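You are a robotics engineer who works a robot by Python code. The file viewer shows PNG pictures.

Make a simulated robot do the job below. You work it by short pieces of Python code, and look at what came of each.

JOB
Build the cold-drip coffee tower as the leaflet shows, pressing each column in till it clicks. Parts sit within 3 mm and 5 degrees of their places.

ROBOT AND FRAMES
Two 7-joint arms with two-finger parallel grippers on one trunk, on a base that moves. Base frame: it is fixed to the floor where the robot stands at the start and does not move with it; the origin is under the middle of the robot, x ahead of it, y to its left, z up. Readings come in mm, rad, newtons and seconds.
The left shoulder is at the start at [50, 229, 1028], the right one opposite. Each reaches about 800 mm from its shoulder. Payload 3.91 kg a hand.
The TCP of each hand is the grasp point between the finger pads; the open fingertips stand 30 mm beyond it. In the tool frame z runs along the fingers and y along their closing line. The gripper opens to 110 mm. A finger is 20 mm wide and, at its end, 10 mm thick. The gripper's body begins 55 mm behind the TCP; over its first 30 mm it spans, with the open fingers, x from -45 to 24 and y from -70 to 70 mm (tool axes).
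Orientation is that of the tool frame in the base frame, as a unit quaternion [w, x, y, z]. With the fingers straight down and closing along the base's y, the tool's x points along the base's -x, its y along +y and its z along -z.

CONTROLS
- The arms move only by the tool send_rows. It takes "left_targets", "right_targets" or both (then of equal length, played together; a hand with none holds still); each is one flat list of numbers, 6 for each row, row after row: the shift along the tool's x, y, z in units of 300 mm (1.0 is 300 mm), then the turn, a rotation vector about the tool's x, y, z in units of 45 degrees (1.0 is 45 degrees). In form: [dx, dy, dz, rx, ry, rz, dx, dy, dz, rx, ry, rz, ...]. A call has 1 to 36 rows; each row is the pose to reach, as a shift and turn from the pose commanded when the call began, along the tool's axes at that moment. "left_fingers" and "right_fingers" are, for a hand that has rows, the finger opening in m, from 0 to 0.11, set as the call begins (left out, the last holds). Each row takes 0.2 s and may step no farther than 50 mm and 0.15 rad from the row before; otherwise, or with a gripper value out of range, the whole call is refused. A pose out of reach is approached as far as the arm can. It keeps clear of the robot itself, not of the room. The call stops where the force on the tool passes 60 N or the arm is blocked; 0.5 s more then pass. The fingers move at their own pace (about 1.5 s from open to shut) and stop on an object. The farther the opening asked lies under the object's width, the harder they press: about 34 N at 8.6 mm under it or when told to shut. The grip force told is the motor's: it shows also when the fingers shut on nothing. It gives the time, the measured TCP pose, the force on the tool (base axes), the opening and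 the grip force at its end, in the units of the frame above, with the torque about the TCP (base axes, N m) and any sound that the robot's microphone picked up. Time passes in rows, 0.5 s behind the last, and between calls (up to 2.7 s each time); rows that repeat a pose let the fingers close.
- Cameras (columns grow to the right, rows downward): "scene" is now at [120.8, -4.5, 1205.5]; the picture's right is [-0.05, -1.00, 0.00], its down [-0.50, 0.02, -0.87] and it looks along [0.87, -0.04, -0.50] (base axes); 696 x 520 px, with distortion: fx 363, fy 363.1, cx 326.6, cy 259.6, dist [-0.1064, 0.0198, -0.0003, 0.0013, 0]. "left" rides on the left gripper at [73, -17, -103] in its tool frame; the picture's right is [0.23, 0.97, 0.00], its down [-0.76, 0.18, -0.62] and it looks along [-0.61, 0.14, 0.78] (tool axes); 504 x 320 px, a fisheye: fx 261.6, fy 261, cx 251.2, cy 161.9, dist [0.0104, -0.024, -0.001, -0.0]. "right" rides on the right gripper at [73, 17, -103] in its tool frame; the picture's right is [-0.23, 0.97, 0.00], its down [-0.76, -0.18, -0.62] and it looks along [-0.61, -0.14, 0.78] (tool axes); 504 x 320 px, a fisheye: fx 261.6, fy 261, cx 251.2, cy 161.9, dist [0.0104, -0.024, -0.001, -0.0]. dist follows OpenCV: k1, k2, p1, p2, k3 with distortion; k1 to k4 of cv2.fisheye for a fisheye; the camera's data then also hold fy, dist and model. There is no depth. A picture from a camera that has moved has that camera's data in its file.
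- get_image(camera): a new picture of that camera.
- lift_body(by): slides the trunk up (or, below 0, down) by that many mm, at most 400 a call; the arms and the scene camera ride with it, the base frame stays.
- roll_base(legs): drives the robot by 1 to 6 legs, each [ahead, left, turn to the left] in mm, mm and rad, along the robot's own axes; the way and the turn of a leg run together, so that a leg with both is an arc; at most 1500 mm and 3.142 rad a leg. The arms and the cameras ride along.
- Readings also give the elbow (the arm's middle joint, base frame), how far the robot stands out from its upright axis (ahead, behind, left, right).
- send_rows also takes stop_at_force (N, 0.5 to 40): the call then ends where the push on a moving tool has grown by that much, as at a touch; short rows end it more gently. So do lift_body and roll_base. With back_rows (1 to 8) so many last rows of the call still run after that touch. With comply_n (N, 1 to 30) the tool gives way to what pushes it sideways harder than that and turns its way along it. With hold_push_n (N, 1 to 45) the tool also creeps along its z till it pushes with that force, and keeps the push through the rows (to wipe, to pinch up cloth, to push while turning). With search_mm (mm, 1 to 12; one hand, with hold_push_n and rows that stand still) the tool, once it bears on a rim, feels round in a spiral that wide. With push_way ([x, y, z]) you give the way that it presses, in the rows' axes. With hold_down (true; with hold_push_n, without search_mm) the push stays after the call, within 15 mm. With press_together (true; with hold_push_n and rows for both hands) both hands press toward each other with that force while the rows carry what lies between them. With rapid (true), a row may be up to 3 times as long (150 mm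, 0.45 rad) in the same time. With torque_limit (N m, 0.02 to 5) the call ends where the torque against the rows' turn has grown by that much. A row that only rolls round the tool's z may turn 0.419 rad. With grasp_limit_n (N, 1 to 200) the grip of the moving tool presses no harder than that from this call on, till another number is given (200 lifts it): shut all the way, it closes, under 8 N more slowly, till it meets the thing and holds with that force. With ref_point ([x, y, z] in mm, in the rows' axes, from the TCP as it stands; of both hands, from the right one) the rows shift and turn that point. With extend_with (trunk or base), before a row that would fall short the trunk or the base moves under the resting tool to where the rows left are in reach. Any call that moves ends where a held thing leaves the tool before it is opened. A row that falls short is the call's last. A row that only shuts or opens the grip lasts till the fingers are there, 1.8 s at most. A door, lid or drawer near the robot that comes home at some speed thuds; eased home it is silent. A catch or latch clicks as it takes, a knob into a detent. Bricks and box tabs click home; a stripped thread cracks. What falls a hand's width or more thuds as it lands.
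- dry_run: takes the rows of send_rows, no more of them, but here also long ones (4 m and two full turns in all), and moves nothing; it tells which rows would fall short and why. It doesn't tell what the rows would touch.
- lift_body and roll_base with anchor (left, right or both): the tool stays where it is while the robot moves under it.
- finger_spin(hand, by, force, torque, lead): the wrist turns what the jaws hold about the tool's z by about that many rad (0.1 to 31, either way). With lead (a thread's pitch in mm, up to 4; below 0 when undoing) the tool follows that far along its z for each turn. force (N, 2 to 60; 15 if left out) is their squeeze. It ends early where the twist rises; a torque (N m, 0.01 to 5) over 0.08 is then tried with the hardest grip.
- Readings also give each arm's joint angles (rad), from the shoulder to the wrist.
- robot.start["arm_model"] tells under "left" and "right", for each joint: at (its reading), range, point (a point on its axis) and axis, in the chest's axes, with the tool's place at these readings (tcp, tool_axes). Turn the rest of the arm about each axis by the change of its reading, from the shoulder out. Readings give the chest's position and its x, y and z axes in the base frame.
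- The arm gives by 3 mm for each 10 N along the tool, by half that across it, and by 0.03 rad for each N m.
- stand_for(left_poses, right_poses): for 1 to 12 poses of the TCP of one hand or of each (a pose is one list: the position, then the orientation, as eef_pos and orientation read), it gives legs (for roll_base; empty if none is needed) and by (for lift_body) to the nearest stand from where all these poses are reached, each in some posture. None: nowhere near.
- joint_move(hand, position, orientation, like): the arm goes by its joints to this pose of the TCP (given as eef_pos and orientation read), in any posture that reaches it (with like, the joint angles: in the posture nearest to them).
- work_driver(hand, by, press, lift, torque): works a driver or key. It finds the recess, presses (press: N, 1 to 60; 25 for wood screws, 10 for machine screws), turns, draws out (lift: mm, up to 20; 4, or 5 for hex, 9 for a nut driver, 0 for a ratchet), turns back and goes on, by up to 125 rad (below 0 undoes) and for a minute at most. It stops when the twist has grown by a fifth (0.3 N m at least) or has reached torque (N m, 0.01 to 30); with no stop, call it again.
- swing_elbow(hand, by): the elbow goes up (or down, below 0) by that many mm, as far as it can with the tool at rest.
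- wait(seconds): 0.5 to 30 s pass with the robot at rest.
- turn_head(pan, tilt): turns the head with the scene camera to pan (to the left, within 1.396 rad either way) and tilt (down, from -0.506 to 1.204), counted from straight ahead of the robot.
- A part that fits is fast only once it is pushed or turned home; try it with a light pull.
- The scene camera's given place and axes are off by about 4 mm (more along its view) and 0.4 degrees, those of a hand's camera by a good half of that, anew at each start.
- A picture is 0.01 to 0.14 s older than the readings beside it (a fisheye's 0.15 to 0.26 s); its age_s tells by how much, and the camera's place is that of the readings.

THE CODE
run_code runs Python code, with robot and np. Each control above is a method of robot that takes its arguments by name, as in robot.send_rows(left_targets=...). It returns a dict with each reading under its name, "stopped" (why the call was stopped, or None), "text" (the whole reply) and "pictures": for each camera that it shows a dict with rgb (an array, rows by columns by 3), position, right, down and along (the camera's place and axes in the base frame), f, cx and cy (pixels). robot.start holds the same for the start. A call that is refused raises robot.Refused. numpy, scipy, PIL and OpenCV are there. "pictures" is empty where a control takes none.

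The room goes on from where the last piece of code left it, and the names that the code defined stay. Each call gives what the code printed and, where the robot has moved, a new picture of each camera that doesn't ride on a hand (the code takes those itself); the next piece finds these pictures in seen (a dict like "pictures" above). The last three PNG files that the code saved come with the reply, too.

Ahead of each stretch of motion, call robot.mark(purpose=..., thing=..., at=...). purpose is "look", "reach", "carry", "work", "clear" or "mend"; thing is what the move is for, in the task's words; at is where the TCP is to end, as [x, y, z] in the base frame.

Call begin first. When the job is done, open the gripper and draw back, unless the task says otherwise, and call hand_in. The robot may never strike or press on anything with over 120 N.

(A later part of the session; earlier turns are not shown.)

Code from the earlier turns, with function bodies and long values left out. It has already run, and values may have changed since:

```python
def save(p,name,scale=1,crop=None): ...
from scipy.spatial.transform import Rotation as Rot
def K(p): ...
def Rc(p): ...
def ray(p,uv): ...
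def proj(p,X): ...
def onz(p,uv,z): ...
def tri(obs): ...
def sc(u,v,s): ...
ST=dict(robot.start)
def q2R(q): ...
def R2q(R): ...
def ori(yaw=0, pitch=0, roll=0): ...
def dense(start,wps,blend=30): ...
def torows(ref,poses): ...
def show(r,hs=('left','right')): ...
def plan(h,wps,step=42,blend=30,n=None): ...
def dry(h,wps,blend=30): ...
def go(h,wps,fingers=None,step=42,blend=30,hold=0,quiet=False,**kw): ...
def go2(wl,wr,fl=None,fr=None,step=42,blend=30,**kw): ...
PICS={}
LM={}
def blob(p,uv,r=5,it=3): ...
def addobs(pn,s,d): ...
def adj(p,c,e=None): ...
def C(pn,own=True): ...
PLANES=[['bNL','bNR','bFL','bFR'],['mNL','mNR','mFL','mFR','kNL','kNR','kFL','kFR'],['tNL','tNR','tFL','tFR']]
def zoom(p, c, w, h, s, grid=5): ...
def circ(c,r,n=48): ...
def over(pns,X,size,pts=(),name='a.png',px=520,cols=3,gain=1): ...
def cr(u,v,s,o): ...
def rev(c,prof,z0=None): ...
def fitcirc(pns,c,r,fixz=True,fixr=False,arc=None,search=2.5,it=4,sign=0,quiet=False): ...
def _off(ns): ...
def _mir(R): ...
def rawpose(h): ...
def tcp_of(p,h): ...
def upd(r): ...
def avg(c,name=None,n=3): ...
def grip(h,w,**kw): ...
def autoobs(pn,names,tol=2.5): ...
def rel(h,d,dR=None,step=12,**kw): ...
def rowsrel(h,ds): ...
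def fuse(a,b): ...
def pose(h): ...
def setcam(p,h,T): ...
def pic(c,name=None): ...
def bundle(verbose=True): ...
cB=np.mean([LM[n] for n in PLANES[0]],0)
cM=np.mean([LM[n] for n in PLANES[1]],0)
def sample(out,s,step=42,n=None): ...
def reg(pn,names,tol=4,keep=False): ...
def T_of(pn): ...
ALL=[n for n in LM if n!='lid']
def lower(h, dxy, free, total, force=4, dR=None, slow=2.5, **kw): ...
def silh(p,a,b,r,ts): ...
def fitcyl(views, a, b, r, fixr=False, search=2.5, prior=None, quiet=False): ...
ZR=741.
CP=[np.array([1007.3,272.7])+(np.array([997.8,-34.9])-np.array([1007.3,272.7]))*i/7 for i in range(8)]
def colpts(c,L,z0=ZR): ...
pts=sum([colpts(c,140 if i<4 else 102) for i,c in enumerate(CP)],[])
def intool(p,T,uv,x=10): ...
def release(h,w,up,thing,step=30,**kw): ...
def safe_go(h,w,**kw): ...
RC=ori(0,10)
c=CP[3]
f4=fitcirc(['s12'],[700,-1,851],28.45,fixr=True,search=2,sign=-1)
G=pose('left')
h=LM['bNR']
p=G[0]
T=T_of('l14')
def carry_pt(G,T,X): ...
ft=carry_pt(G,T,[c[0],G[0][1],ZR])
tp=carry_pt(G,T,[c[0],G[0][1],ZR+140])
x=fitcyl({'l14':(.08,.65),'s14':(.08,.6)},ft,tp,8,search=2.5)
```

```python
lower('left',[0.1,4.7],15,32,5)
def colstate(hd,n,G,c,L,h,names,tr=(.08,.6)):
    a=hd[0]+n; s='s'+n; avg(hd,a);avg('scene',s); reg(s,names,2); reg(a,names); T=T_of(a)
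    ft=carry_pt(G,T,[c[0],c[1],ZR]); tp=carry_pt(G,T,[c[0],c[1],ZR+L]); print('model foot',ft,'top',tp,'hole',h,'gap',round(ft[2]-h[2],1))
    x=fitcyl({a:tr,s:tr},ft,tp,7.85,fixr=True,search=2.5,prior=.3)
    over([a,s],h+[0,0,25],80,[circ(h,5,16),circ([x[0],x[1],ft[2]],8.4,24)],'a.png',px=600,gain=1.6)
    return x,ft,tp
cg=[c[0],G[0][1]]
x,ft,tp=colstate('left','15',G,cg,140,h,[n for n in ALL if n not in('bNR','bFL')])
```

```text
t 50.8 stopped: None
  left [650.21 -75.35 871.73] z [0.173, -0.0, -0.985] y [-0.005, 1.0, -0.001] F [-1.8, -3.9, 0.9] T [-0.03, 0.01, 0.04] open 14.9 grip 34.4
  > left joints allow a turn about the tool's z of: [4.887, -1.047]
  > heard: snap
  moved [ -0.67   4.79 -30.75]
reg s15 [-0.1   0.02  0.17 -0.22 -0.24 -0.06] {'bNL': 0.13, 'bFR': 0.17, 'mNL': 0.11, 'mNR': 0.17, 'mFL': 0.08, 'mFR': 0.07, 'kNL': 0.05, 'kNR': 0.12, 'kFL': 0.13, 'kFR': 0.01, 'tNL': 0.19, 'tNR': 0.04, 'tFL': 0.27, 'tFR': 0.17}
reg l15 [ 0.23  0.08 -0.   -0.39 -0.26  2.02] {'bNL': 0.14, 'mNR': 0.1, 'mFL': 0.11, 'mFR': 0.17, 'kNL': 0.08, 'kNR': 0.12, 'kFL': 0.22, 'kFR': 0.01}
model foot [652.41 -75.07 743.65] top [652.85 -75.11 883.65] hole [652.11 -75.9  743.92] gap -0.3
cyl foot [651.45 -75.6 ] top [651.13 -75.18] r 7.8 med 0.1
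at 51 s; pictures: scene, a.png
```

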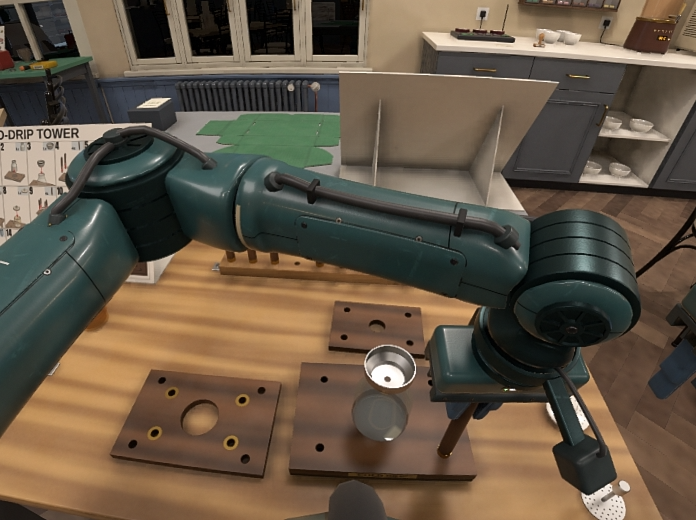

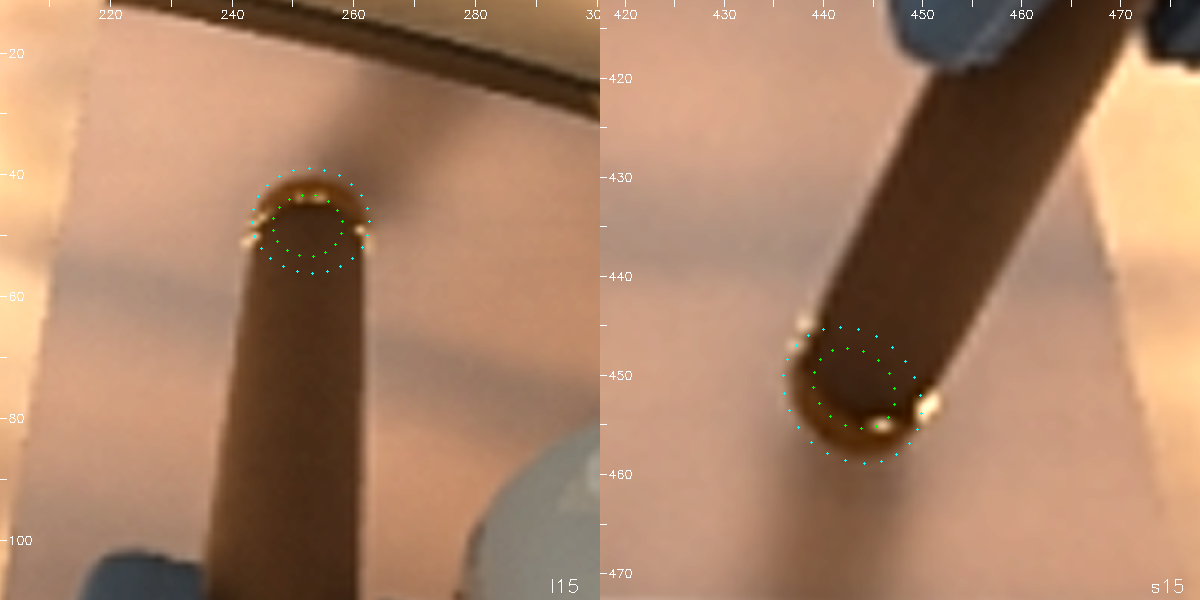

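```python
def press(h,f=12,d=5):
    r=upd(robot.send_rows(**{h+'_targets':rowsrel(h,[[0,0,-d*k/3] for k in(1,2,3)])},stop_at_force=f)); show(r,h); return r
robot.mark(purpose='work',thing='long column',at=(pose('left')[0]-[0,0,1]).tolist())
r=press('left',10,4)
```

```text
t 52.1 stopped: stopped in row 3 (left hand): the force on the tool changed by as much as was asked; the commanded pose now lies on the row's line, as far along as the tool got
  left [650.25 -75.33 871.77] z [0.173, -0.001, -0.985] y [-0.005, 1.0, -0.002] F [-1.6, -3.6, 0.1] T [0.04, -0.05, -0.02] open 14.9 grip 34.1
  > left joints allow a turn about the tool's z of: [4.887, -1.047]
  > stopped in row 3 (left hand): the force on the tool changed by as much as was asked; the commanded pose now lies on the row's line, as far along as the tool got
at 52 s; pictures: scene
```

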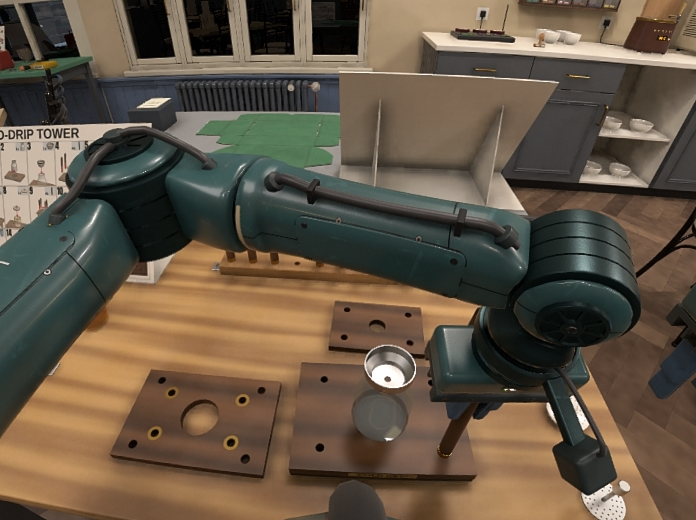

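```python
def pull(h,f=3,d=3):
    z0=pose(h)[0][2]
    r=upd(robot.send_rows(**{h+'_targets':rowsrel(h,[[0,0,d*k/3] for k in(1,2,3)])},stop_at_force=f)); show(r,h); print('  rose',round(pose(h)[0][2]-z0,2)); return r
r=pull('left')
```

```text
t 53.2 stopped: stopped in row 3 (left hand): the force on the tool changed by as much as was asked; the commanded pose now lies on the row's line, as far along as the tool got
  left [650.25 -75.3  871.76] z [0.173, -0.002, -0.985] y [-0.005, 1.0, -0.003] F [-3.0, -4.7, 0.0] T [0.02, -0.08, -0.03] open 14.9 grip 34.6
  > left joints allow a turn about the tool's z of: [4.887, -1.047]
  > stopped in row 3 (left hand): the force on the tool changed by as much as was asked; the commanded pose now lies on the row's line, as far along as the tool got
  rose -0.0
at 53 s; pictures: scene
```

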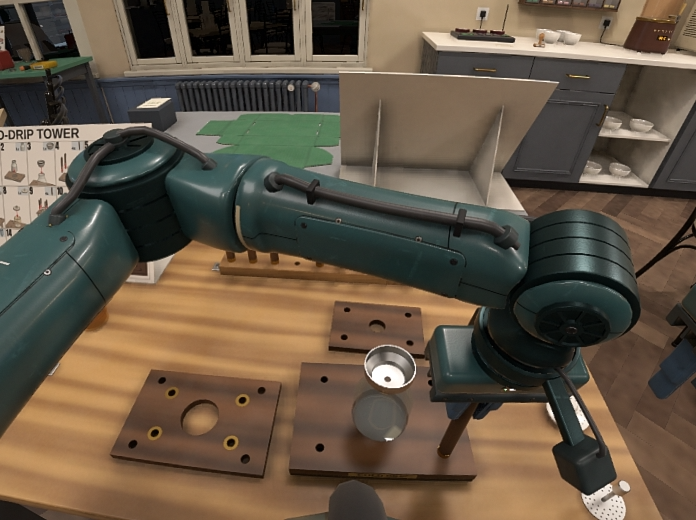

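```python
CP=[c_+[0,1.2] for c_ in CP]
def open_and_go(h,w,wps,step=46,blend=30):
    p,R=pose(h); ps=[(p,R)]+plan(h,wps,step,blend); rows=torows((p,R),ps)
    t=robot.dry_run(**{h+'_targets':rows})['text']
    if 'every row is in reach' not in t: raise RuntimeError(t)
    r=upd(robot.send_rows(**{h+'_targets':rows,h+'_fingers':w/1000})); show(r,h)
    if r['stopped']: raise RuntimeError(r['stopped'])
    return r
def seecol(hd,n,c,L):
    a=hd[0]+n; avg(hd,a); avg('scene','s'+n)
    f=fitcirc([a],[c[0],c[1],ZR+L],7.9,fixr=True,search=3.5)
    over([a],[c[0],c[1],ZR+L-30],110,colpts(f,L),'b.png',px=600); return f
c=CP[2]; p,R=pose('left')
robot.mark(purpose='reach',thing='long column',at=[c[0]-2,c[1],870])
open_and_go('left',28,[([p[0],p[1],960],RC),([c[0]-1.7,c[1],962],RC),([c[0]-1.7,c[1],932],RC)],blend=[28,15])
f=seecol('left','16',c,140); reg('s16',[n for n in ALL if n!='bNR'],2)
over(['s16'],[h[0],h[1],810],200,colpts(h,140,h[2]),'a.png',px=600);
```

```text
t 57.5 stopped: None
  left [1005.39  185.83  933.48] z [0.174, -0.003, -0.985] y [0.003, 1.0, -0.002] F [0.4, 0.5, -0.1] T [0.01, 0.01, 0.01] open 27.7 grip 0.1
  > left joints allow a turn about the tool's z of: [3.491, -2.443]
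circle [1004.83  183.87  881.      7.9 ] med 0.08
reg s16 [-0.04  0.05  0.07 -0.24 -0.39  0.24] {'bNL': 0.05, 'bFL': 0.15, 'bFR': 0.05, 'mNL': 0.05, 'mNR': 0.08, 'mFL': 0.06, 'mFR': 0.09, 'kNL': 0.01, 'kNR': 0.08, 'kFL': 0.14, 'kFR': 0.09, 'tNL': 0.19, 'tNR': 0.06, 'tFL': 0.28, 'tFR': 0.21}
at 57 s; pictures: scene, b.png, a.png
```

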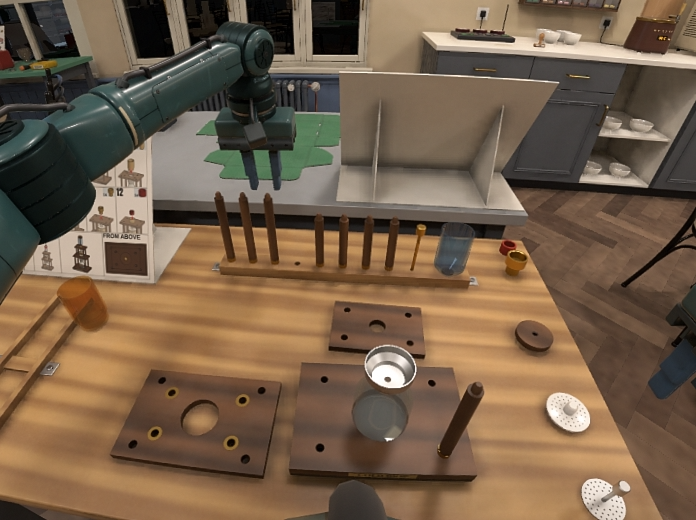

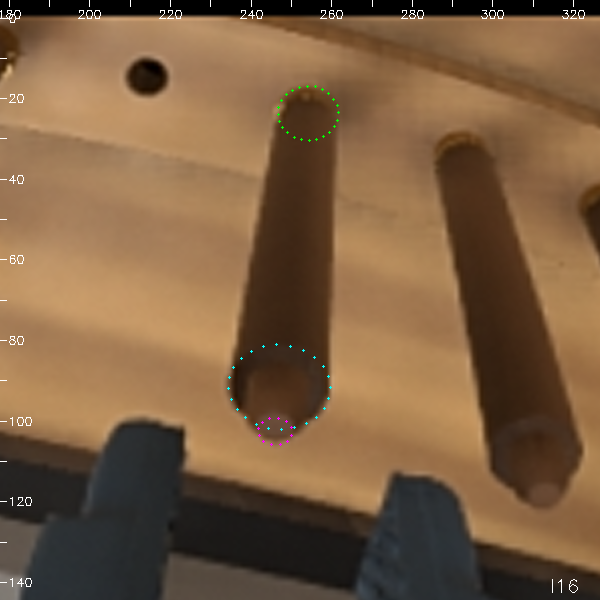

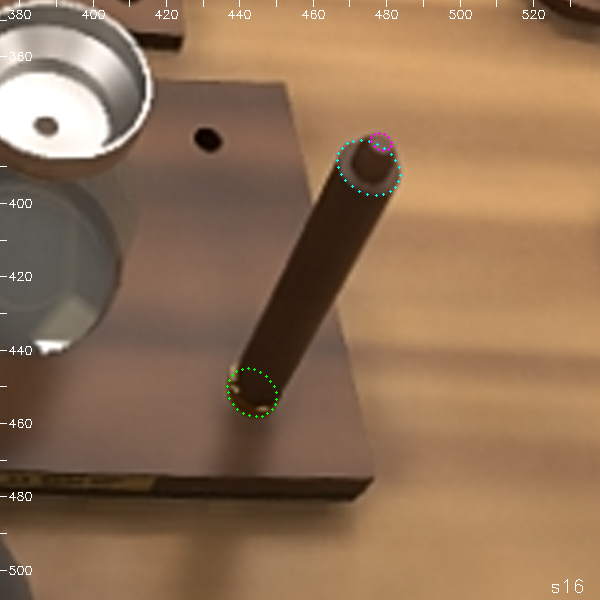

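```python
def takecol(hd,f,L,R):
    global G,cg
    zt=R.as_matrix()[:,2]
    go(hd,[([f[0]-10*zt[0],f[1]-10*zt[1],ZR+L-11],R)],step=22)
    grip(hd,0,grasp_limit_n=200)
    assert 12<ST[hd+'_opening']<17
    G=pose(hd); y=G[1].as_matrix()[:,1]; q=np.array([f[0],f[1],G[0][2]-10]); q-=y*((q-G[0])@y); cg=q[:2]
takecol('left',f+[0,.3,0,0],140,RC)
h=LM['bFR']; p=G[0]; o=p[:2]-cg
robot.mark(purpose='carry',thing='long column',at=[h[0]+o[0],h[1]+o[1],873])
safe_go('left',[(p+[0,0,62],RC),([800,h[1]+o[1]+10,932],RC),([h[0]+o[0],h[1]+o[1],932],RC),([h[0]+o[0],h[1]+o[1],p[2]+3+23],RC)],blend=[25,25,18],step=44)
x,ft,tp=colstate('left','17',G,cg,140,h,[n for n in ALL if n not in('bNR','bFR')])
```

```text
t 59.0 stopped: None
  left [1001.54  185.82  869.59] z [0.173, 0.005, -0.985] y [-0.003, 1.0, 0.004] F [0.1, 0.0, 0.4] T [-0.03, -0.02, -0.01] open 27.7 grip 0.0
  > left joints allow a turn about the tool's z of: [3.491, -2.443]
t 59.8 stopped: None
  left [1001.6   185.78  869.61] z [0.173, 0.005, -0.985] y [-0.003, 1.0, 0.005] F [0.7, -0.3, 0.3] T [-0.03, 0.01, -0.02] open 15.0 grip 34.0
  > left joints allow a turn about the tool's z of: [3.491, -2.443]
t 62.9 stopped: None
  left [744.22 -76.6  895.66] z [0.175, -0.002, -0.985] y [0.003, 1.0, -0.002] F [-0.1, 0.4, 0.5] T [-0.03, -0.02, 0.01] open 15.0 grip 33.6
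  > left joints allow a turn about the tool's z of: [4.538, -1.396]
reg s17 [-0.02  0.05  0.02 -0.19 -0.35  0.01] {'bNL': 0.12, 'bFL': 0.23, 'mNL': 0.14, 'mNR': 0.16, 'mFL': 0.03, 'mFR': 0.06, 'kNL': 0.05, 'kNR': 0.09, 'kFL': 0.16, 'kFR': 0.09, 'tNL': 0.2, 'tNR': 0.1, 'tFL': 0.3, 'tFR': 0.19}
reg l17 [ 0.09 -0.17  0.91  0.68 -1.76  0.42] {'bNL': 0.12, 'mNR': 0.06, 'mFL': 0.04, 'mFR': 0.13, 'kNR': 0.13, 'kFL': 0.05, 'kFR': 0.03, 'tNL': 0.28, 'tFL': 0.55}
model foot [748.21 -77.37 768.15] top [747.65 -76.57 908.14] hole [748.18 -75.86 743.91] gap 24.2
cyl foot [748.04 -77.25] top [747.   -76.65] r 7.83 med 0.11
at 63 s; pictures: scene, a.png
```

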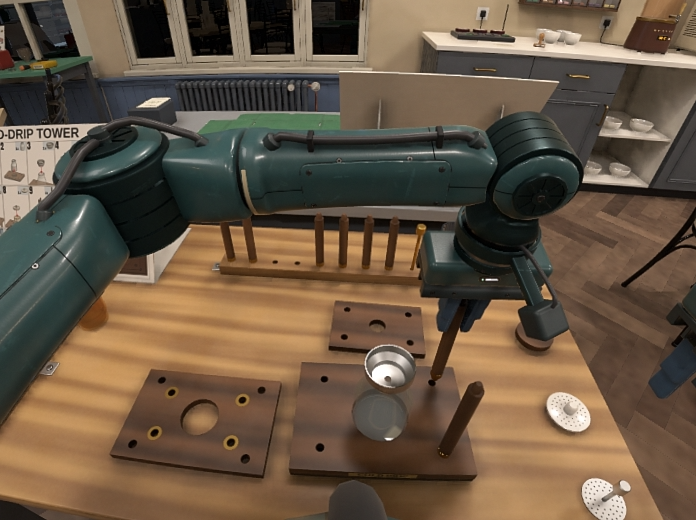

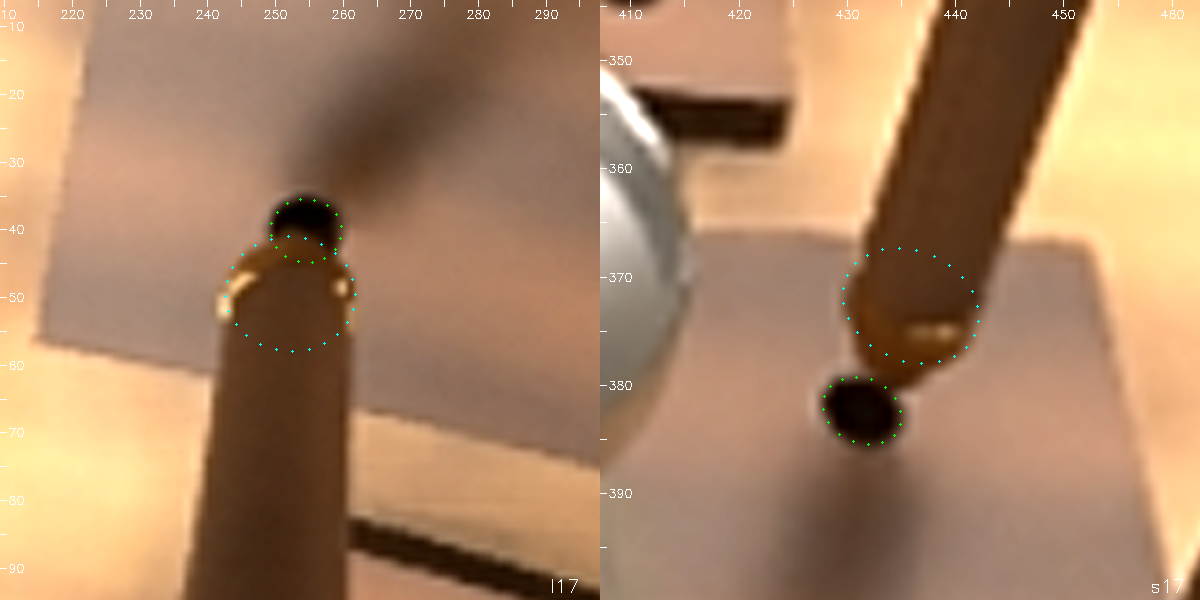

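```python
def seatcol(hd,x,ft,h,L,thing):
    foot=(x[:2]*2+ft[:2])/3; top=x[2:4]; ax=np.r_[x[2:4]-x[:2],L]; ax/=np.linalg.norm(ax)
    dR=Rot.from_rotvec(np.cross(ax,[0,0,1])*.6); d=h[:2]-(foot*.55+top*.45); gap=ft[2]-h[2]
    robot.mark(purpose='work',thing=thing,at=(pose(hd)[0]+[d[0],d[1],-gap]).tolist())
    z0=pose(hd)[0][2]
    r=lower(hd,d,gap-13,gap+5,10,dR=dR,slow=3)
    if 'snap' in r['text'] or 'click' in r['text']:
        z1=pose(hd)[0][2]; r=pull(hd); return bool(r['stopped']) and pose(hd)[0][2]-z1<1.2
    return False
ok=seatcol('left',x,ft,h,140,'long column'); print(ok)
x,ft,tp=colstate('left','18',G,cg,140,h,[n for n in ALL if n not in('bNR','bFR')])
```

```text
t 65.5 stopped: stopped in row 9 (left hand): the force on the tool changed by as much as was asked; the commanded pose now lies on the row's line, as far along as the tool got
  left [745.22 -74.73 872.27] z [0.175, -0.002, -0.984] y [0.004, 1.0, -0.001] F [-0.3, 0.4, 0.9] T [0.0, 0.02, 0.0] open 15.0 grip 33.9
  > left joints allow a turn about the tool's z of: [4.538, -1.396]
  > heard: snap
  > stopped in row 9 (left hand): the force on the tool changed by as much as was asked; the commanded pose now lies on the row's line, as far along as the tool got
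  moved [  1.01   1.87 -23.39]
t 66.4 stopped: stopped in row 2 (left hand): the force on the tool changed by as much as was asked; the commanded pose now lies on the row's line, as far along as the tool got
  left [745.24 -74.67 872.27] z [0.175, -0.002, -0.984] y [0.004, 1.0, -0.001] F [1.0, -1.0, -0.7] T [0.02, 0.02, -0.02] open 15.0 grip 34.1
  > left joints allow a turn about the tool's z of: [4.538, -1.396]
  > stopped in row 2 (left hand): the force on the tool changed by as much as was asked; the commanded pose now lies on the row's line, as far along as the tool got
  rose 0.0
True
reg s18 [-0.    0.05  0.01 -0.16 -0.34  0.01] {'bNL': 0.12, 'bFL': 0.24, 'mNL': 0.13, 'mNR': 0.14, 'mFL': 0.03, 'mFR': 0.06, 'kNL': 0.04, 'kNR': 0.09, 'kFL': 0.16, 'kFR': 0.09, 'tNL': 0.19, 'tNR': 0.1, 'tFL': 0.28, 'tFR': 0.16}
reg l18 [-0.54 -1.09  0.22 -0.63 -1.26  2.01] {'bNL': 0.19, 'mNR': 0.19, 'mFR': 0.06, 'kNR': 0.09, 'kFR': 0.13, 'tNL': 0.24, 'tFL': 0.44}
model foot [748.54 -76.43 744.01] top [747.96 -75.52 884.01] hole [748.18 -75.86 743.91] gap 0.1
cyl foot [748.23 -75.8 ] top [748.12 -75.82] r 7.84 med 0.11
at 66 s; pictures: scene, a.png
```

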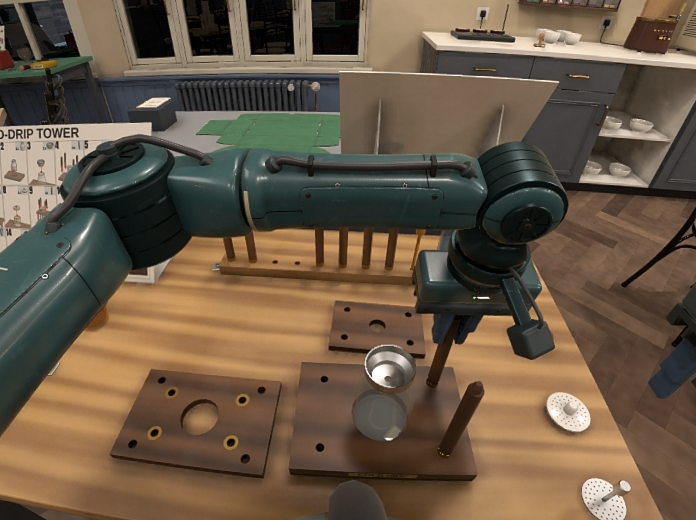

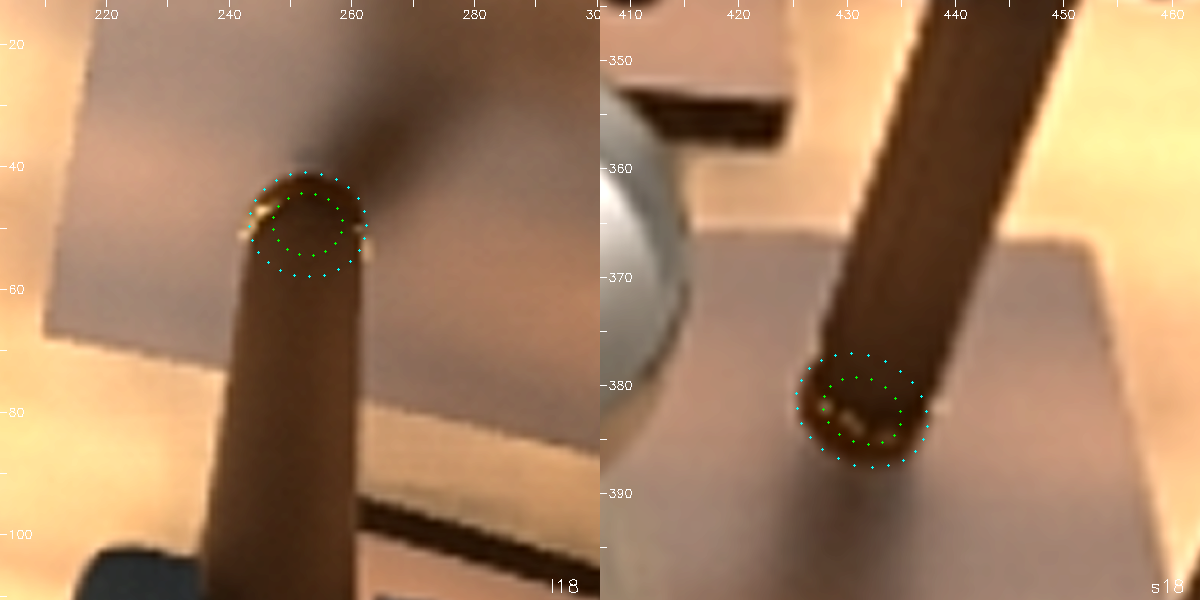

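```python
CP=[c_-[0,.8] for c_ in CP]
c=CP[1]; p,R=pose('left')
robot.mark(purpose='reach',thing='long column',at=[c[0]-2,c[1],870])
open_and_go('left',28,[([p[0],p[1],960],RC),([c[0]-1.7,c[1],962],RC),([c[0]-1.7,c[1],932],RC)],blend=[28,15])
f=seecol('left','19',c,140); assert np.linalg.norm(f[:2]-c)<3
takecol('left',f,140,RC)
h=LM['bNL']; p=G[0]; o=p[:2]-cg
robot.mark(purpose='carry',thing='long column',at=[h[0]+o[0],h[1]+o[1],873])
safe_go('left',[(p+[0,0,62],RC),([h[0]+o[0],h[1]+o[1],932],RC),([h[0]+o[0],h[1]+o[1],p[2]+3+23],RC)],blend=[25,18],step=44)
x,ft,tp=colstate('left','20',G,cg,140,h,[n for n in ALL if n not in('bNR','bFR','bNL')])
```

```text
t 70.1 stopped: None
  left [1003.78  230.72  932.68] z [0.167, 0.003, -0.986] y [-0.001, 1.0, 0.003] F [0.2, -0.1, -0.3] T [-0.01, 0.01, -0.02] open 28.0 grip 0.1
  > left joints allow a turn about the tool's z of: [3.316, -2.443]
circle [1005.71  229.29  881.      7.9 ] med 0.1
t 71.7 stopped: None
  left [1005.39  228.25  868.78] z [0.178, 0.005, -0.984] y [-0.002, 1.0, 0.004] F [0.5, -0.5, -0.2] T [0.02, 0.0, 0.04] open 28.0 grip 0.1
  > left joints allow a turn about the tool's z of: [3.491, -2.443]
t 72.5 stopped: None
  left [1005.32  227.8   868.77] z [0.178, 0.005, -0.984] y [-0.003, 1.0, 0.005] F [0.0, 0.9, -0.2] T [0.0, -0.02, 0.02] open 14.8 grip 33.5
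  > left joints allow a turn about the tool's z of: [3.491, -2.443]
t 75.8 stopped: None
  left [650.47  77.25 898.03] z [0.169, -0.004, -0.986] y [-0.003, 1.0, -0.004] F [0.0, -0.2, -1.1] T [-0.01, 0.05, 0.0] open 14.8 grip 33.8
  > left joints allow a turn about the tool's z of: [4.887, -1.047]
reg s20 [-0.01  0.03  0.04 -0.31 -0.32  0.26] {'mNL': 0.14, 'mNR': 0.19, 'mFL': 0.09, 'mFR': 0.04, 'kNL': 0.03, 'kNR': 0.09, 'kFL': 0.23, 'kFR': 0.09, 'tNR': 0.04, 'tFR': 0.1}
reg l20 [-0.94 -1.05  0.72 -0.03 -0.77  1.57] {'mNL': 0.07, 'mNR': 0.33, 'mFL': 0.16, 'mFR': 0.14, 'kNL': 0.09, 'kNR': 0.22, 'kFL': 0.1, 'kFR': 0.0, 'tFR': 0.09}
model foot [648.87  75.2  771.05] top [650.08  76.51 911.04] hole [652.07  74.14 743.94] gap 27.1
cyl foot [649.91  75.57] top [649.4   76.12] r 7.74 med 0.11
at 76 s; pictures: scene, b.png, a.png
```

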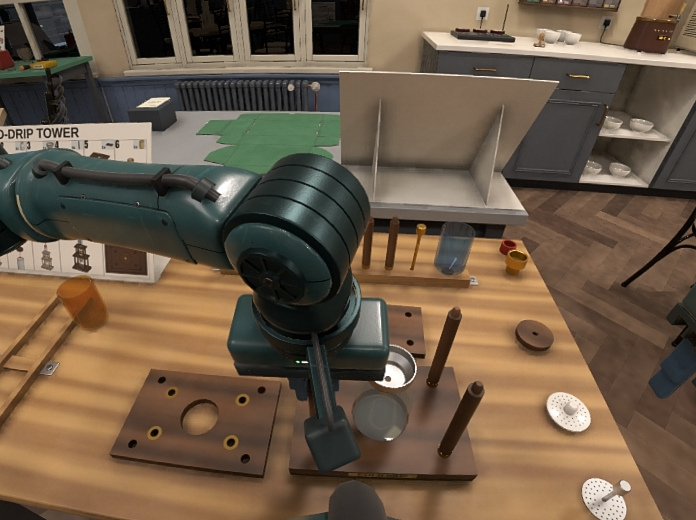

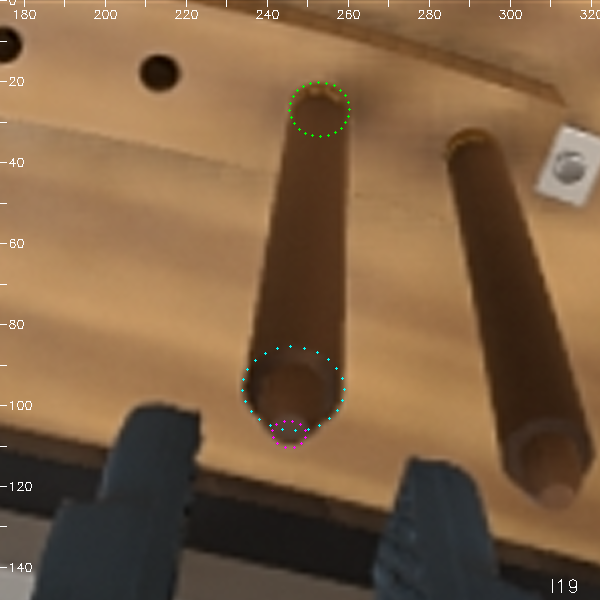

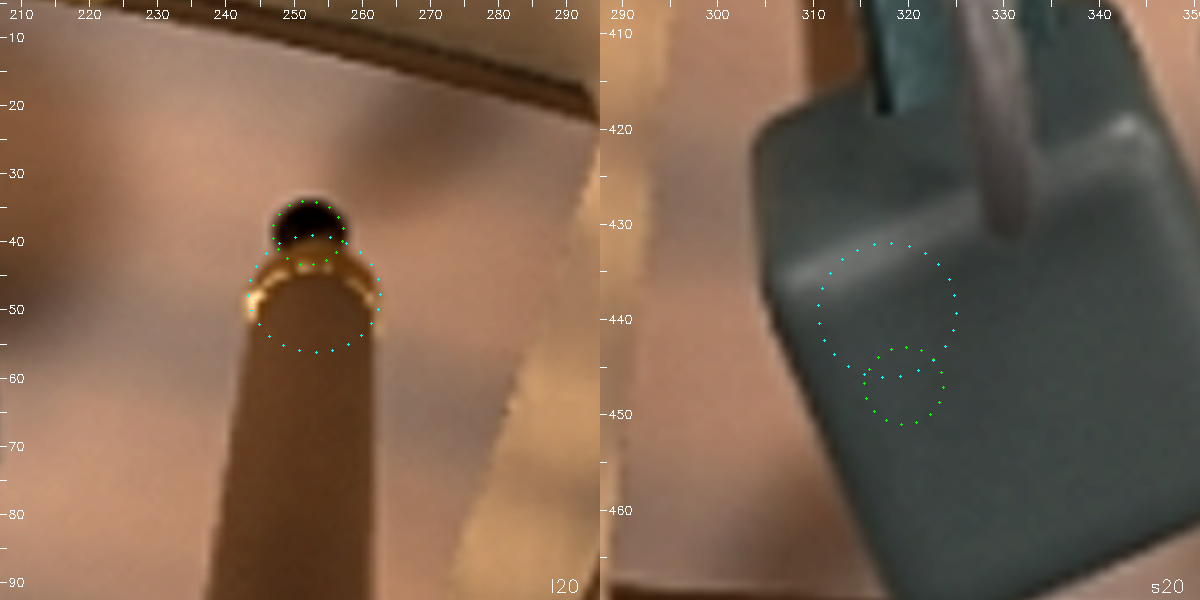

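```python
x=np.array([650.7,75.6,650.4,76.2,7.85]); ft[:2]=x[:2]
ok=seatcol('left',x,ft,h,140,'long column'); print(ok)
x,ft,tp=colstate('left','21',G,cg,140,h,[n for n in ALL if n not in('bNR','bFR','bNL')])
```

```text
t 78.4 stopped: stopped in row 10 (left hand): the force on the tool changed by as much as was asked; the commanded pose now lies on the row's line, as far along as the tool got
  left [650.6   74.86 871.93] z [0.172, 0.003, -0.985] y [-0.003, 1.0, 0.002] F [-3.8, 4.1, 1.8] T [-0.04, -0.05, 0.05] open 14.8 grip 34.2
  > left joints allow a turn about the tool's z of: [4.887, -1.047]
  > heard: snap
  > stopped in row 10 (left hand): the force on the tool changed by as much as was asked; the commanded pose now lies on the row's line, as far along as the tool got
  moved [  0.13  -2.39 -26.1 ]
t 79.4 stopped: stopped in row 3 (left hand): the force on the tool changed by as much as was asked; the commanded pose now lies on the row's line, as far along as the tool got
  left [650.5   74.92 871.93] z [0.173, 0.003, -0.985] y [-0.003, 1.0, 0.002] F [0.2, 5.1, 0.7] T [0.01, -0.06, -0.02] open 14.8 grip 34.6
  > left joints allow a turn about the tool's z of: [4.887, -1.047]
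  > stopped in row 3 (left hand): the force on the tool changed by as much as was asked; the commanded pose now lies on the row's line, as far along as the tool got
  rose 0.0
True
reg s21 [-0.02  0.02  0.05 -0.29 -0.28  0.24] {'mNL': 0.08, 'mNR': 0.21, 'mFL': 0.07, 'kNL': 0.02, 'kNR': 0.12, 'kFL': 0.12, 'kFR': 0.08, 'tNR': 0.05, 'tFR': 0.11}
reg l21 [-0.55 -0.83 -0.33 -0.54 -0.01  0.66] {'mNL': 0.07, 'mNR': 0.1, 'mFL': 0.12, 'mFR': 0.19, 'kNL': 0.17, 'kNR': 0.14, 'kFL': 0.11, 'kFR': 0.11}
model foot [649.73  73.72 743.82] top [650.4   74.19 883.81] hole [652.07  74.14 743.94] gap -0.1
cyl foot [651.24  74.19] top [650.48  73.76] r 7.79 med 0.12
at 79 s; pictures: scene, a.png
```

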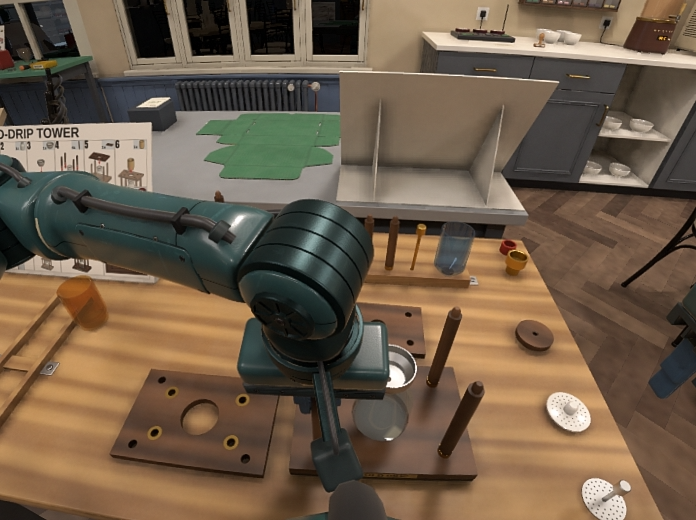

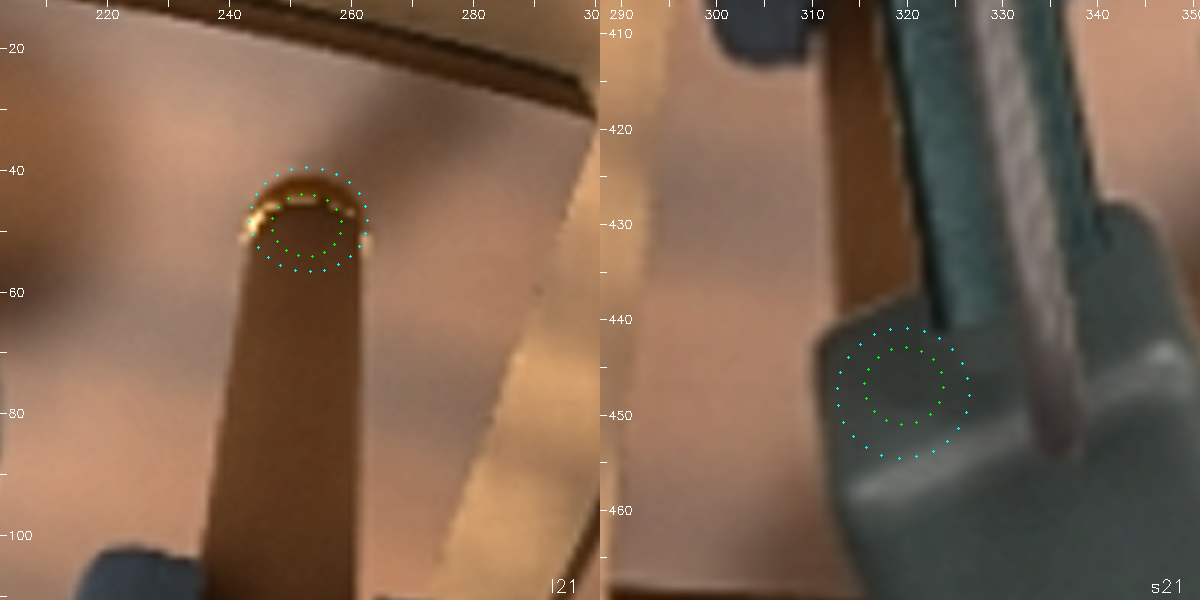

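```python
c=CP[0]; p,R=pose('left')
robot.mark(purpose='reach',thing='long column',at=[c[0]-2,c[1],870])
open_and_go('left',28,[([p[0],p[1],960],RC),([c[0]-1.7,c[1],962],RC),([c[0]-1.7,c[1],932],RC)],blend=[28,15])
f=seecol('left','22',c,140); assert np.linalg.norm(f[:2]-c)<3
reg('s22',[n for n in ALL if n not in('bNR','bFR','bNL')],2)
takecol('left',f,140,RC)
h=LM['bFL']; p=G[0]; o=p[:2]-cg
robot.mark(purpose='carry',thing='long column',at=[h[0]+o[0],h[1]+o[1],873])
safe_go('left',[(p+[0,0,62],RC),([h[0]+o[0],h[1]+o[1],932],RC),([h[0]+o[0],h[1]+o[1],p[2]+3+23],RC)],blend=[25,18],step=44)
x,ft,tp=colstate('left','23',G,cg,140,h,[n for n in ALL if n[0]!='b'],tr=(.05,.5))
```

```text
t 83.6 stopped: None
  left [1007.96  270.54  930.16] z [0.17, -0.004, -0.985] y [0.008, 1.0, -0.003] F [0.3, -0.2, -0.6] T [0.0, 0.01, -0.03] open 27.9 grip 0.1
  > left joints allow a turn about the tool's z of: [3.316, -2.618]
circle [1008.21  271.9   881.      7.9 ] med 0.09
reg s22 [-0.08  0.06  0.1  -0.22 -0.36  0.1 ] {'bFL': 0.09, 'mNL': 0.11, 'mNR': 0.18, 'mFL': 0.05, 'mFR': 0.04, 'kNL': 0.04, 'kNR': 0.09, 'kFL': 0.18, 'kFR': 0.06, 'tNL': 0.13, 'tNR': 0.06, 'tFL': 0.33, 'tFR': 0.16}
t 85.5 stopped: None
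  left [1005.31  272.71  868.57] z [0.171, -0.003, -0.985] y [-0.001, 1.0, -0.004] F [-1.0, -0.2, -0.5] T [-0.04, -0.01, -0.03] open 27.9 grip 0.0
  > left joints allow a turn about the tool's z of: [3.316, -2.618]
t 86.2 stopped: None
  left [1006.08  272.52  869.02] z [0.171, -0.001, -0.985] y [-0.002, 1.0, -0.001] F [0.5, 1.5, 0.3] T [0.07, -0.04, 0.01] open 14.8 grip 34.0
  > left joints allow a turn about the tool's z of: [3.316, -2.618]
t 89.0 stopped: None
  left [746.09  73.26 895.54] z [0.177, -0.001, -0.984] y [-0.002, 1.0, -0.002] F [-0.3, -0.8, -1.0] T [0.01, -0.01, 0.0] open 14.8 grip 34.1
  > left joints allow a turn about the tool's z of: [4.538, -1.396]
reg s23 [ 0.    0.03  0.02 -0.23 -0.22  0.07] {'mNL': 0.03, 'mNR': 0.08, 'mFL': 0.08, 'mFR': 0.13, 'kNL': 0.09, 'kNR': 0.12, 'kFL': 0.06, 'kFR': 0.01, 'tNR': 0.07, 'tFR': 0.1}
reg l23 [-0.8  -1.53  1.55 -0.41  0.37  0.53] {'mNL': 0.23, 'mFL': 0.15, 'mFR': 0.17, 'kNL': 0.17, 'kFL': 0.06, 'kFR': 0.05, 'tNL': 1.57, 'tNR': 0.24, 'tFR': 0.13}
model foot [748.09  71.64 769.05] top [747.32  71.75 909.05] hole [747.8   74.23 743.92] gap 25.1
cyl foot [749.8   71.89] top [748.04  71.94] r 7.88 med 0.19
at 89 s; pictures: scene, b.png, a.png
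```

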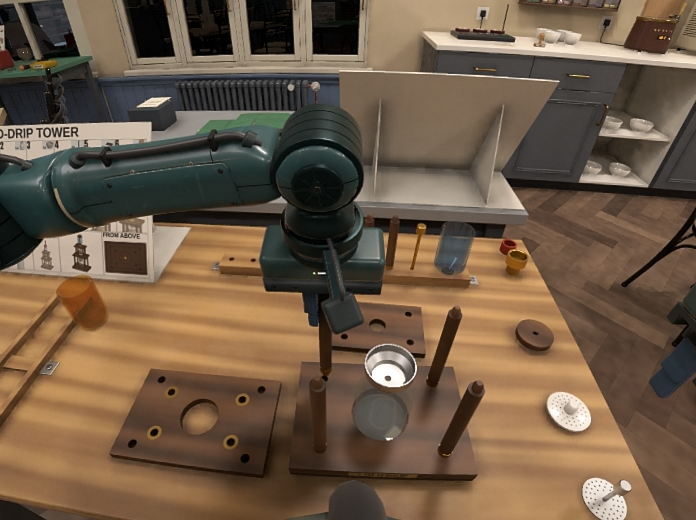

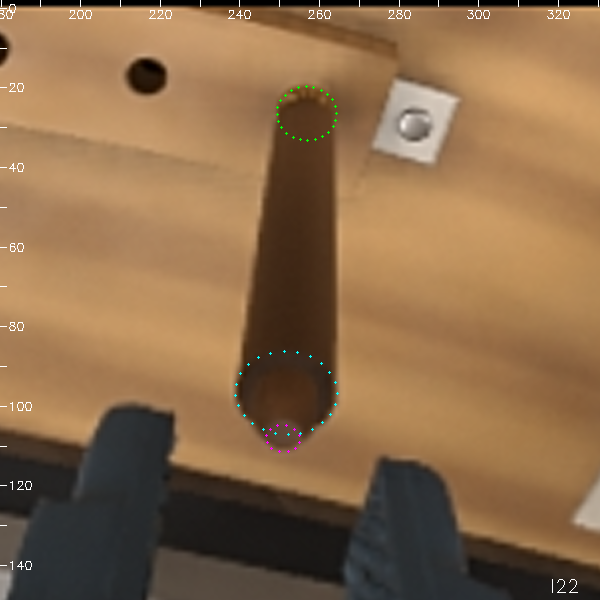

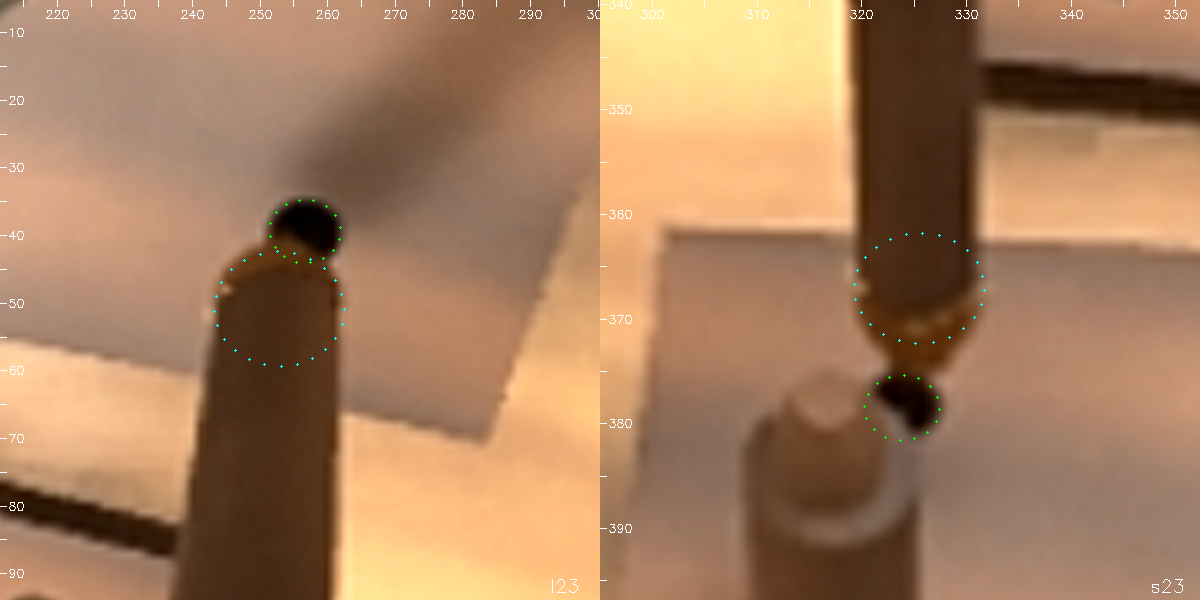

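```python
x=np.array([748.4,71.9,747.7,71.9,7.85]); ft[:2]=x[:2]
ok=seatcol('left',x,ft,h,140,'long column'); print(ok)
x,ft,tp=colstate('left','24',G,cg,140,h,[n for n in ALL if n[0]!='b'])
```

```text
t 91.5 stopped: stopped in row 9 (left hand): the force on the tool changed by as much as was asked; the commanded pose now lies on the row's line, as far along as the tool got
  left [745.66  74.61 872.64] z [0.173, -0.001, -0.985] y [-0.0, 1.0, -0.001] F [-3.5, -1.0, 0.9] T [0.06, 0.1, -0.01] open 14.8 grip 34.4
  > left joints allow a turn about the tool's z of: [4.538, -1.396]
  > heard: snap
  > stopped in row 9 (left hand): the force on the tool changed by as much as was asked; the commanded pose now lies on the row's line, as far along as the tool got
  moved [ -0.43   1.35 -22.91]
t 92.4 stopped: stopped in row 2 (left hand): the force on the tool changed by as much as was asked; the commanded pose now lies on the row's line, as far along as the tool got
  left [745.38  74.76 872.65] z [0.175, -0.003, -0.985] y [-0.0, 1.0, -0.003] F [0.5, -3.9, 0.8] T [0.0, 0.08, -0.02] open 14.8 grip 34.1
  > left joints allow a turn about the tool's z of: [4.538, -1.396]
  > stopped in row 2 (left hand): the force on the tool changed by as much as was asked; the commanded pose now lies on the row's line, as far along as the tool got
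  rose 0.01
True
reg s24 [-0.04  0.05  0.08 -0.26 -0.33  0.21] {'mNL': 0.18, 'mNR': 0.16, 'mFL': 0.05, 'mFR': 0.03, 'kNL': 0.06, 'kNR': 0.2, 'kFL': 0.16, 'kFR': 0.05, 'tNR': 0.03, 'tFR': 0.21}
reg l24 [ 0.26 -0.34 -0.81 -0.16 -0.23  1.94] {'mNL': 0.18, 'mFL': 0.2, 'mFR': 0.29, 'kNL': 0.13, 'kFL': 0.13, 'kFR': 0.07, 'tNL': 2.98, 'tNR': 0.26, 'tFR': 0.35}
model foot [748.25  74.35 743.84] top [747.72  74.59 883.84] hole [747.8   74.23 743.92] gap -0.1
cyl foot [748.08  74.26] top [748.03  74.33] r 7.83 med 0.1
at 92 s; pictures: scene, a.png
```

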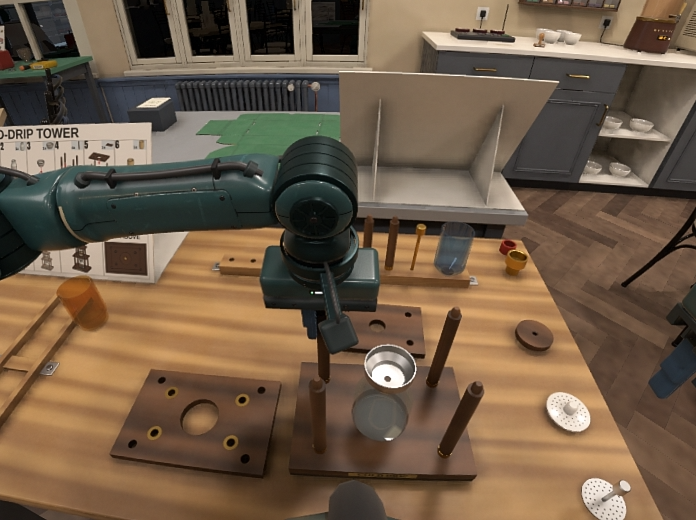

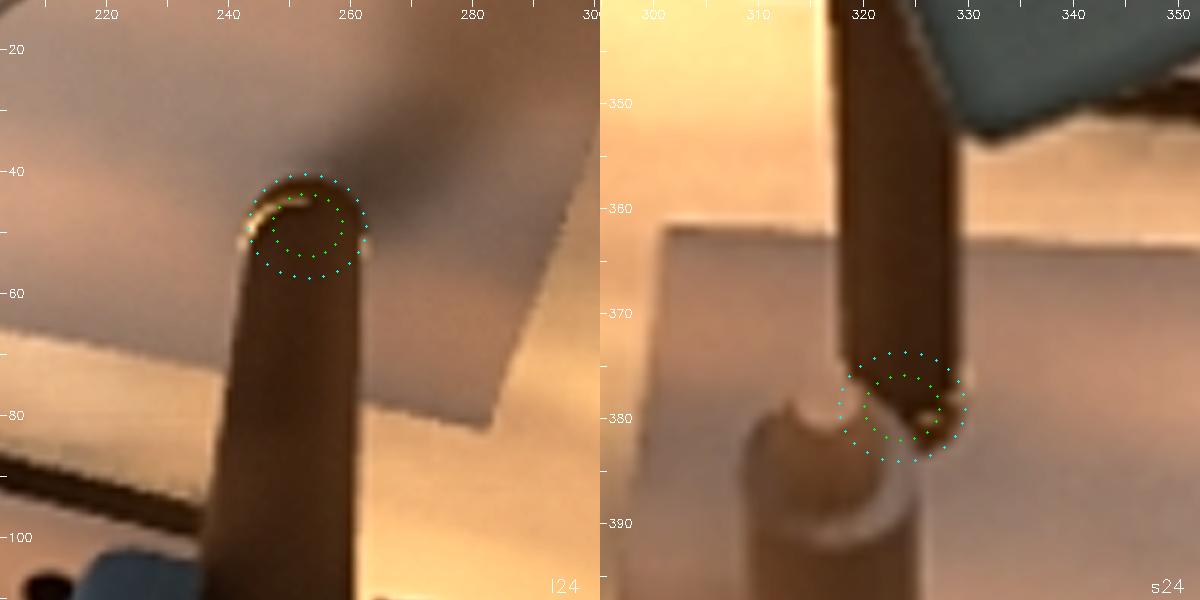

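```python
def yaw_of(ns):
    NL,NR,FL,FR=[LM[n][:2] for n in ns]; v=(NL-NR)+(FL-FR); u=(FL-NL)+(FR-NR)
    return np.degrees((np.arctan2(-v[0],v[1])*(v@v)+np.arctan2(u[1],u[0])*(u@u))/(v@v+u@u))
yM=yaw_of(PLANES[1][:4]); yB=yaw_of(PLANES[0]); yT=yaw_of(PLANES[2]); print(yM,yaw_of(PLANES[1][4:]),yB,yT)
def Rz(a): return Rot.from_euler('z',a,degrees=True)
def rect(c,yaw,a,b,n=14):
    t=np.linspace(-1,1,n); q=np.r_[np.c_[t*a,t*0+b],np.c_[t*a,t*0-b],np.c_[t*0+a,t*b],np.c_[t*0-a,t*b]]
    return np.array(c)+Rz(yaw).apply(np.c_[q,np.zeros(len(q))])
gM=cM+Rz(yM).apply([0,61.8,0])
release('left',30,70,'long column',step=36)
robot.mark(purpose='reach',thing='middle shelf',at=[gM[0],gM[1],751])
safe_go('left',[([gM[0],gM[1],935],ori(yM)),([gM[0],gM[1],775],ori(yM))],fingers=96,blend=70,step=46)
avg('left','l25');avg('scene','s25'); MT=[n for n in ALL if n[0]!='b']; reg('l25',MT);reg('s25',MT,2)
print(T_of('l25')[0],gM)
over(['l25'],cM+[0,50,0],230,[rect(cM,yM,65,100,30),circ(cM,25.7)],'a.png',px=900)
over(['s25'],cB+[0,0,70],300,sum([colpts(LM[n],140,743.9) for n in PLANES[0]],[]),'b.png',px=900);
```

```text
-1.9233818736677741 -1.9173051670700039 0.06750251067362067 -3.9926195355701126
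t 94.5 stopped: None
  left [747.72  75.73 943.18] z [0.175, -0.004, -0.985] y [-0.001, 1.0, -0.004] F [0.0, -0.4, -0.9] T [-0.03, -0.01, -0.02] open 29.8 grip 0.1
  > left joints allow a turn about the tool's z of: [4.538, -1.396]
t 97.3 stopped: None
  left [685.92 300.08 774.21] z [-0.001, 0.005, -1.0] y [0.033, 0.999, 0.005] F [0.2, 0.8, -0.2] T [0.02, 0.01, -0.01] open 95.9 grip 0.0
  > left joints allow a turn about the tool's z of: [4.014, -1.92]
reg l25 [-0.04 -0.61  0.27  1.36 -0.11  0.68] {'mNL': 0.18, 'mNR': 0.4, 'mFL': 0.1, 'mFR': 0.31, 'kNL': 0.54, 'kNR': 0.15, 'kFL': 0.13, 'kFR': 0.22, 'tNL': 0.17, 'tFL': 0.72}
reg s25 [-0.04  0.01  0.09 -0.07 -0.41  0.02] {'mNL': 0.07, 'mNR': 0.13, 'mFR': 0.03, 'kNL': 0.08, 'kNR': 0.01, 'kFR': 0.03, 'tNL': 0.23, 'tNR': 0.12, 'tFL': 0.31, 'tFR': 0.05}
[685.88 299.66 774.51] [689.9  300.58 731.13]
at 97 s; pictures: scene, a.png, b.png
```

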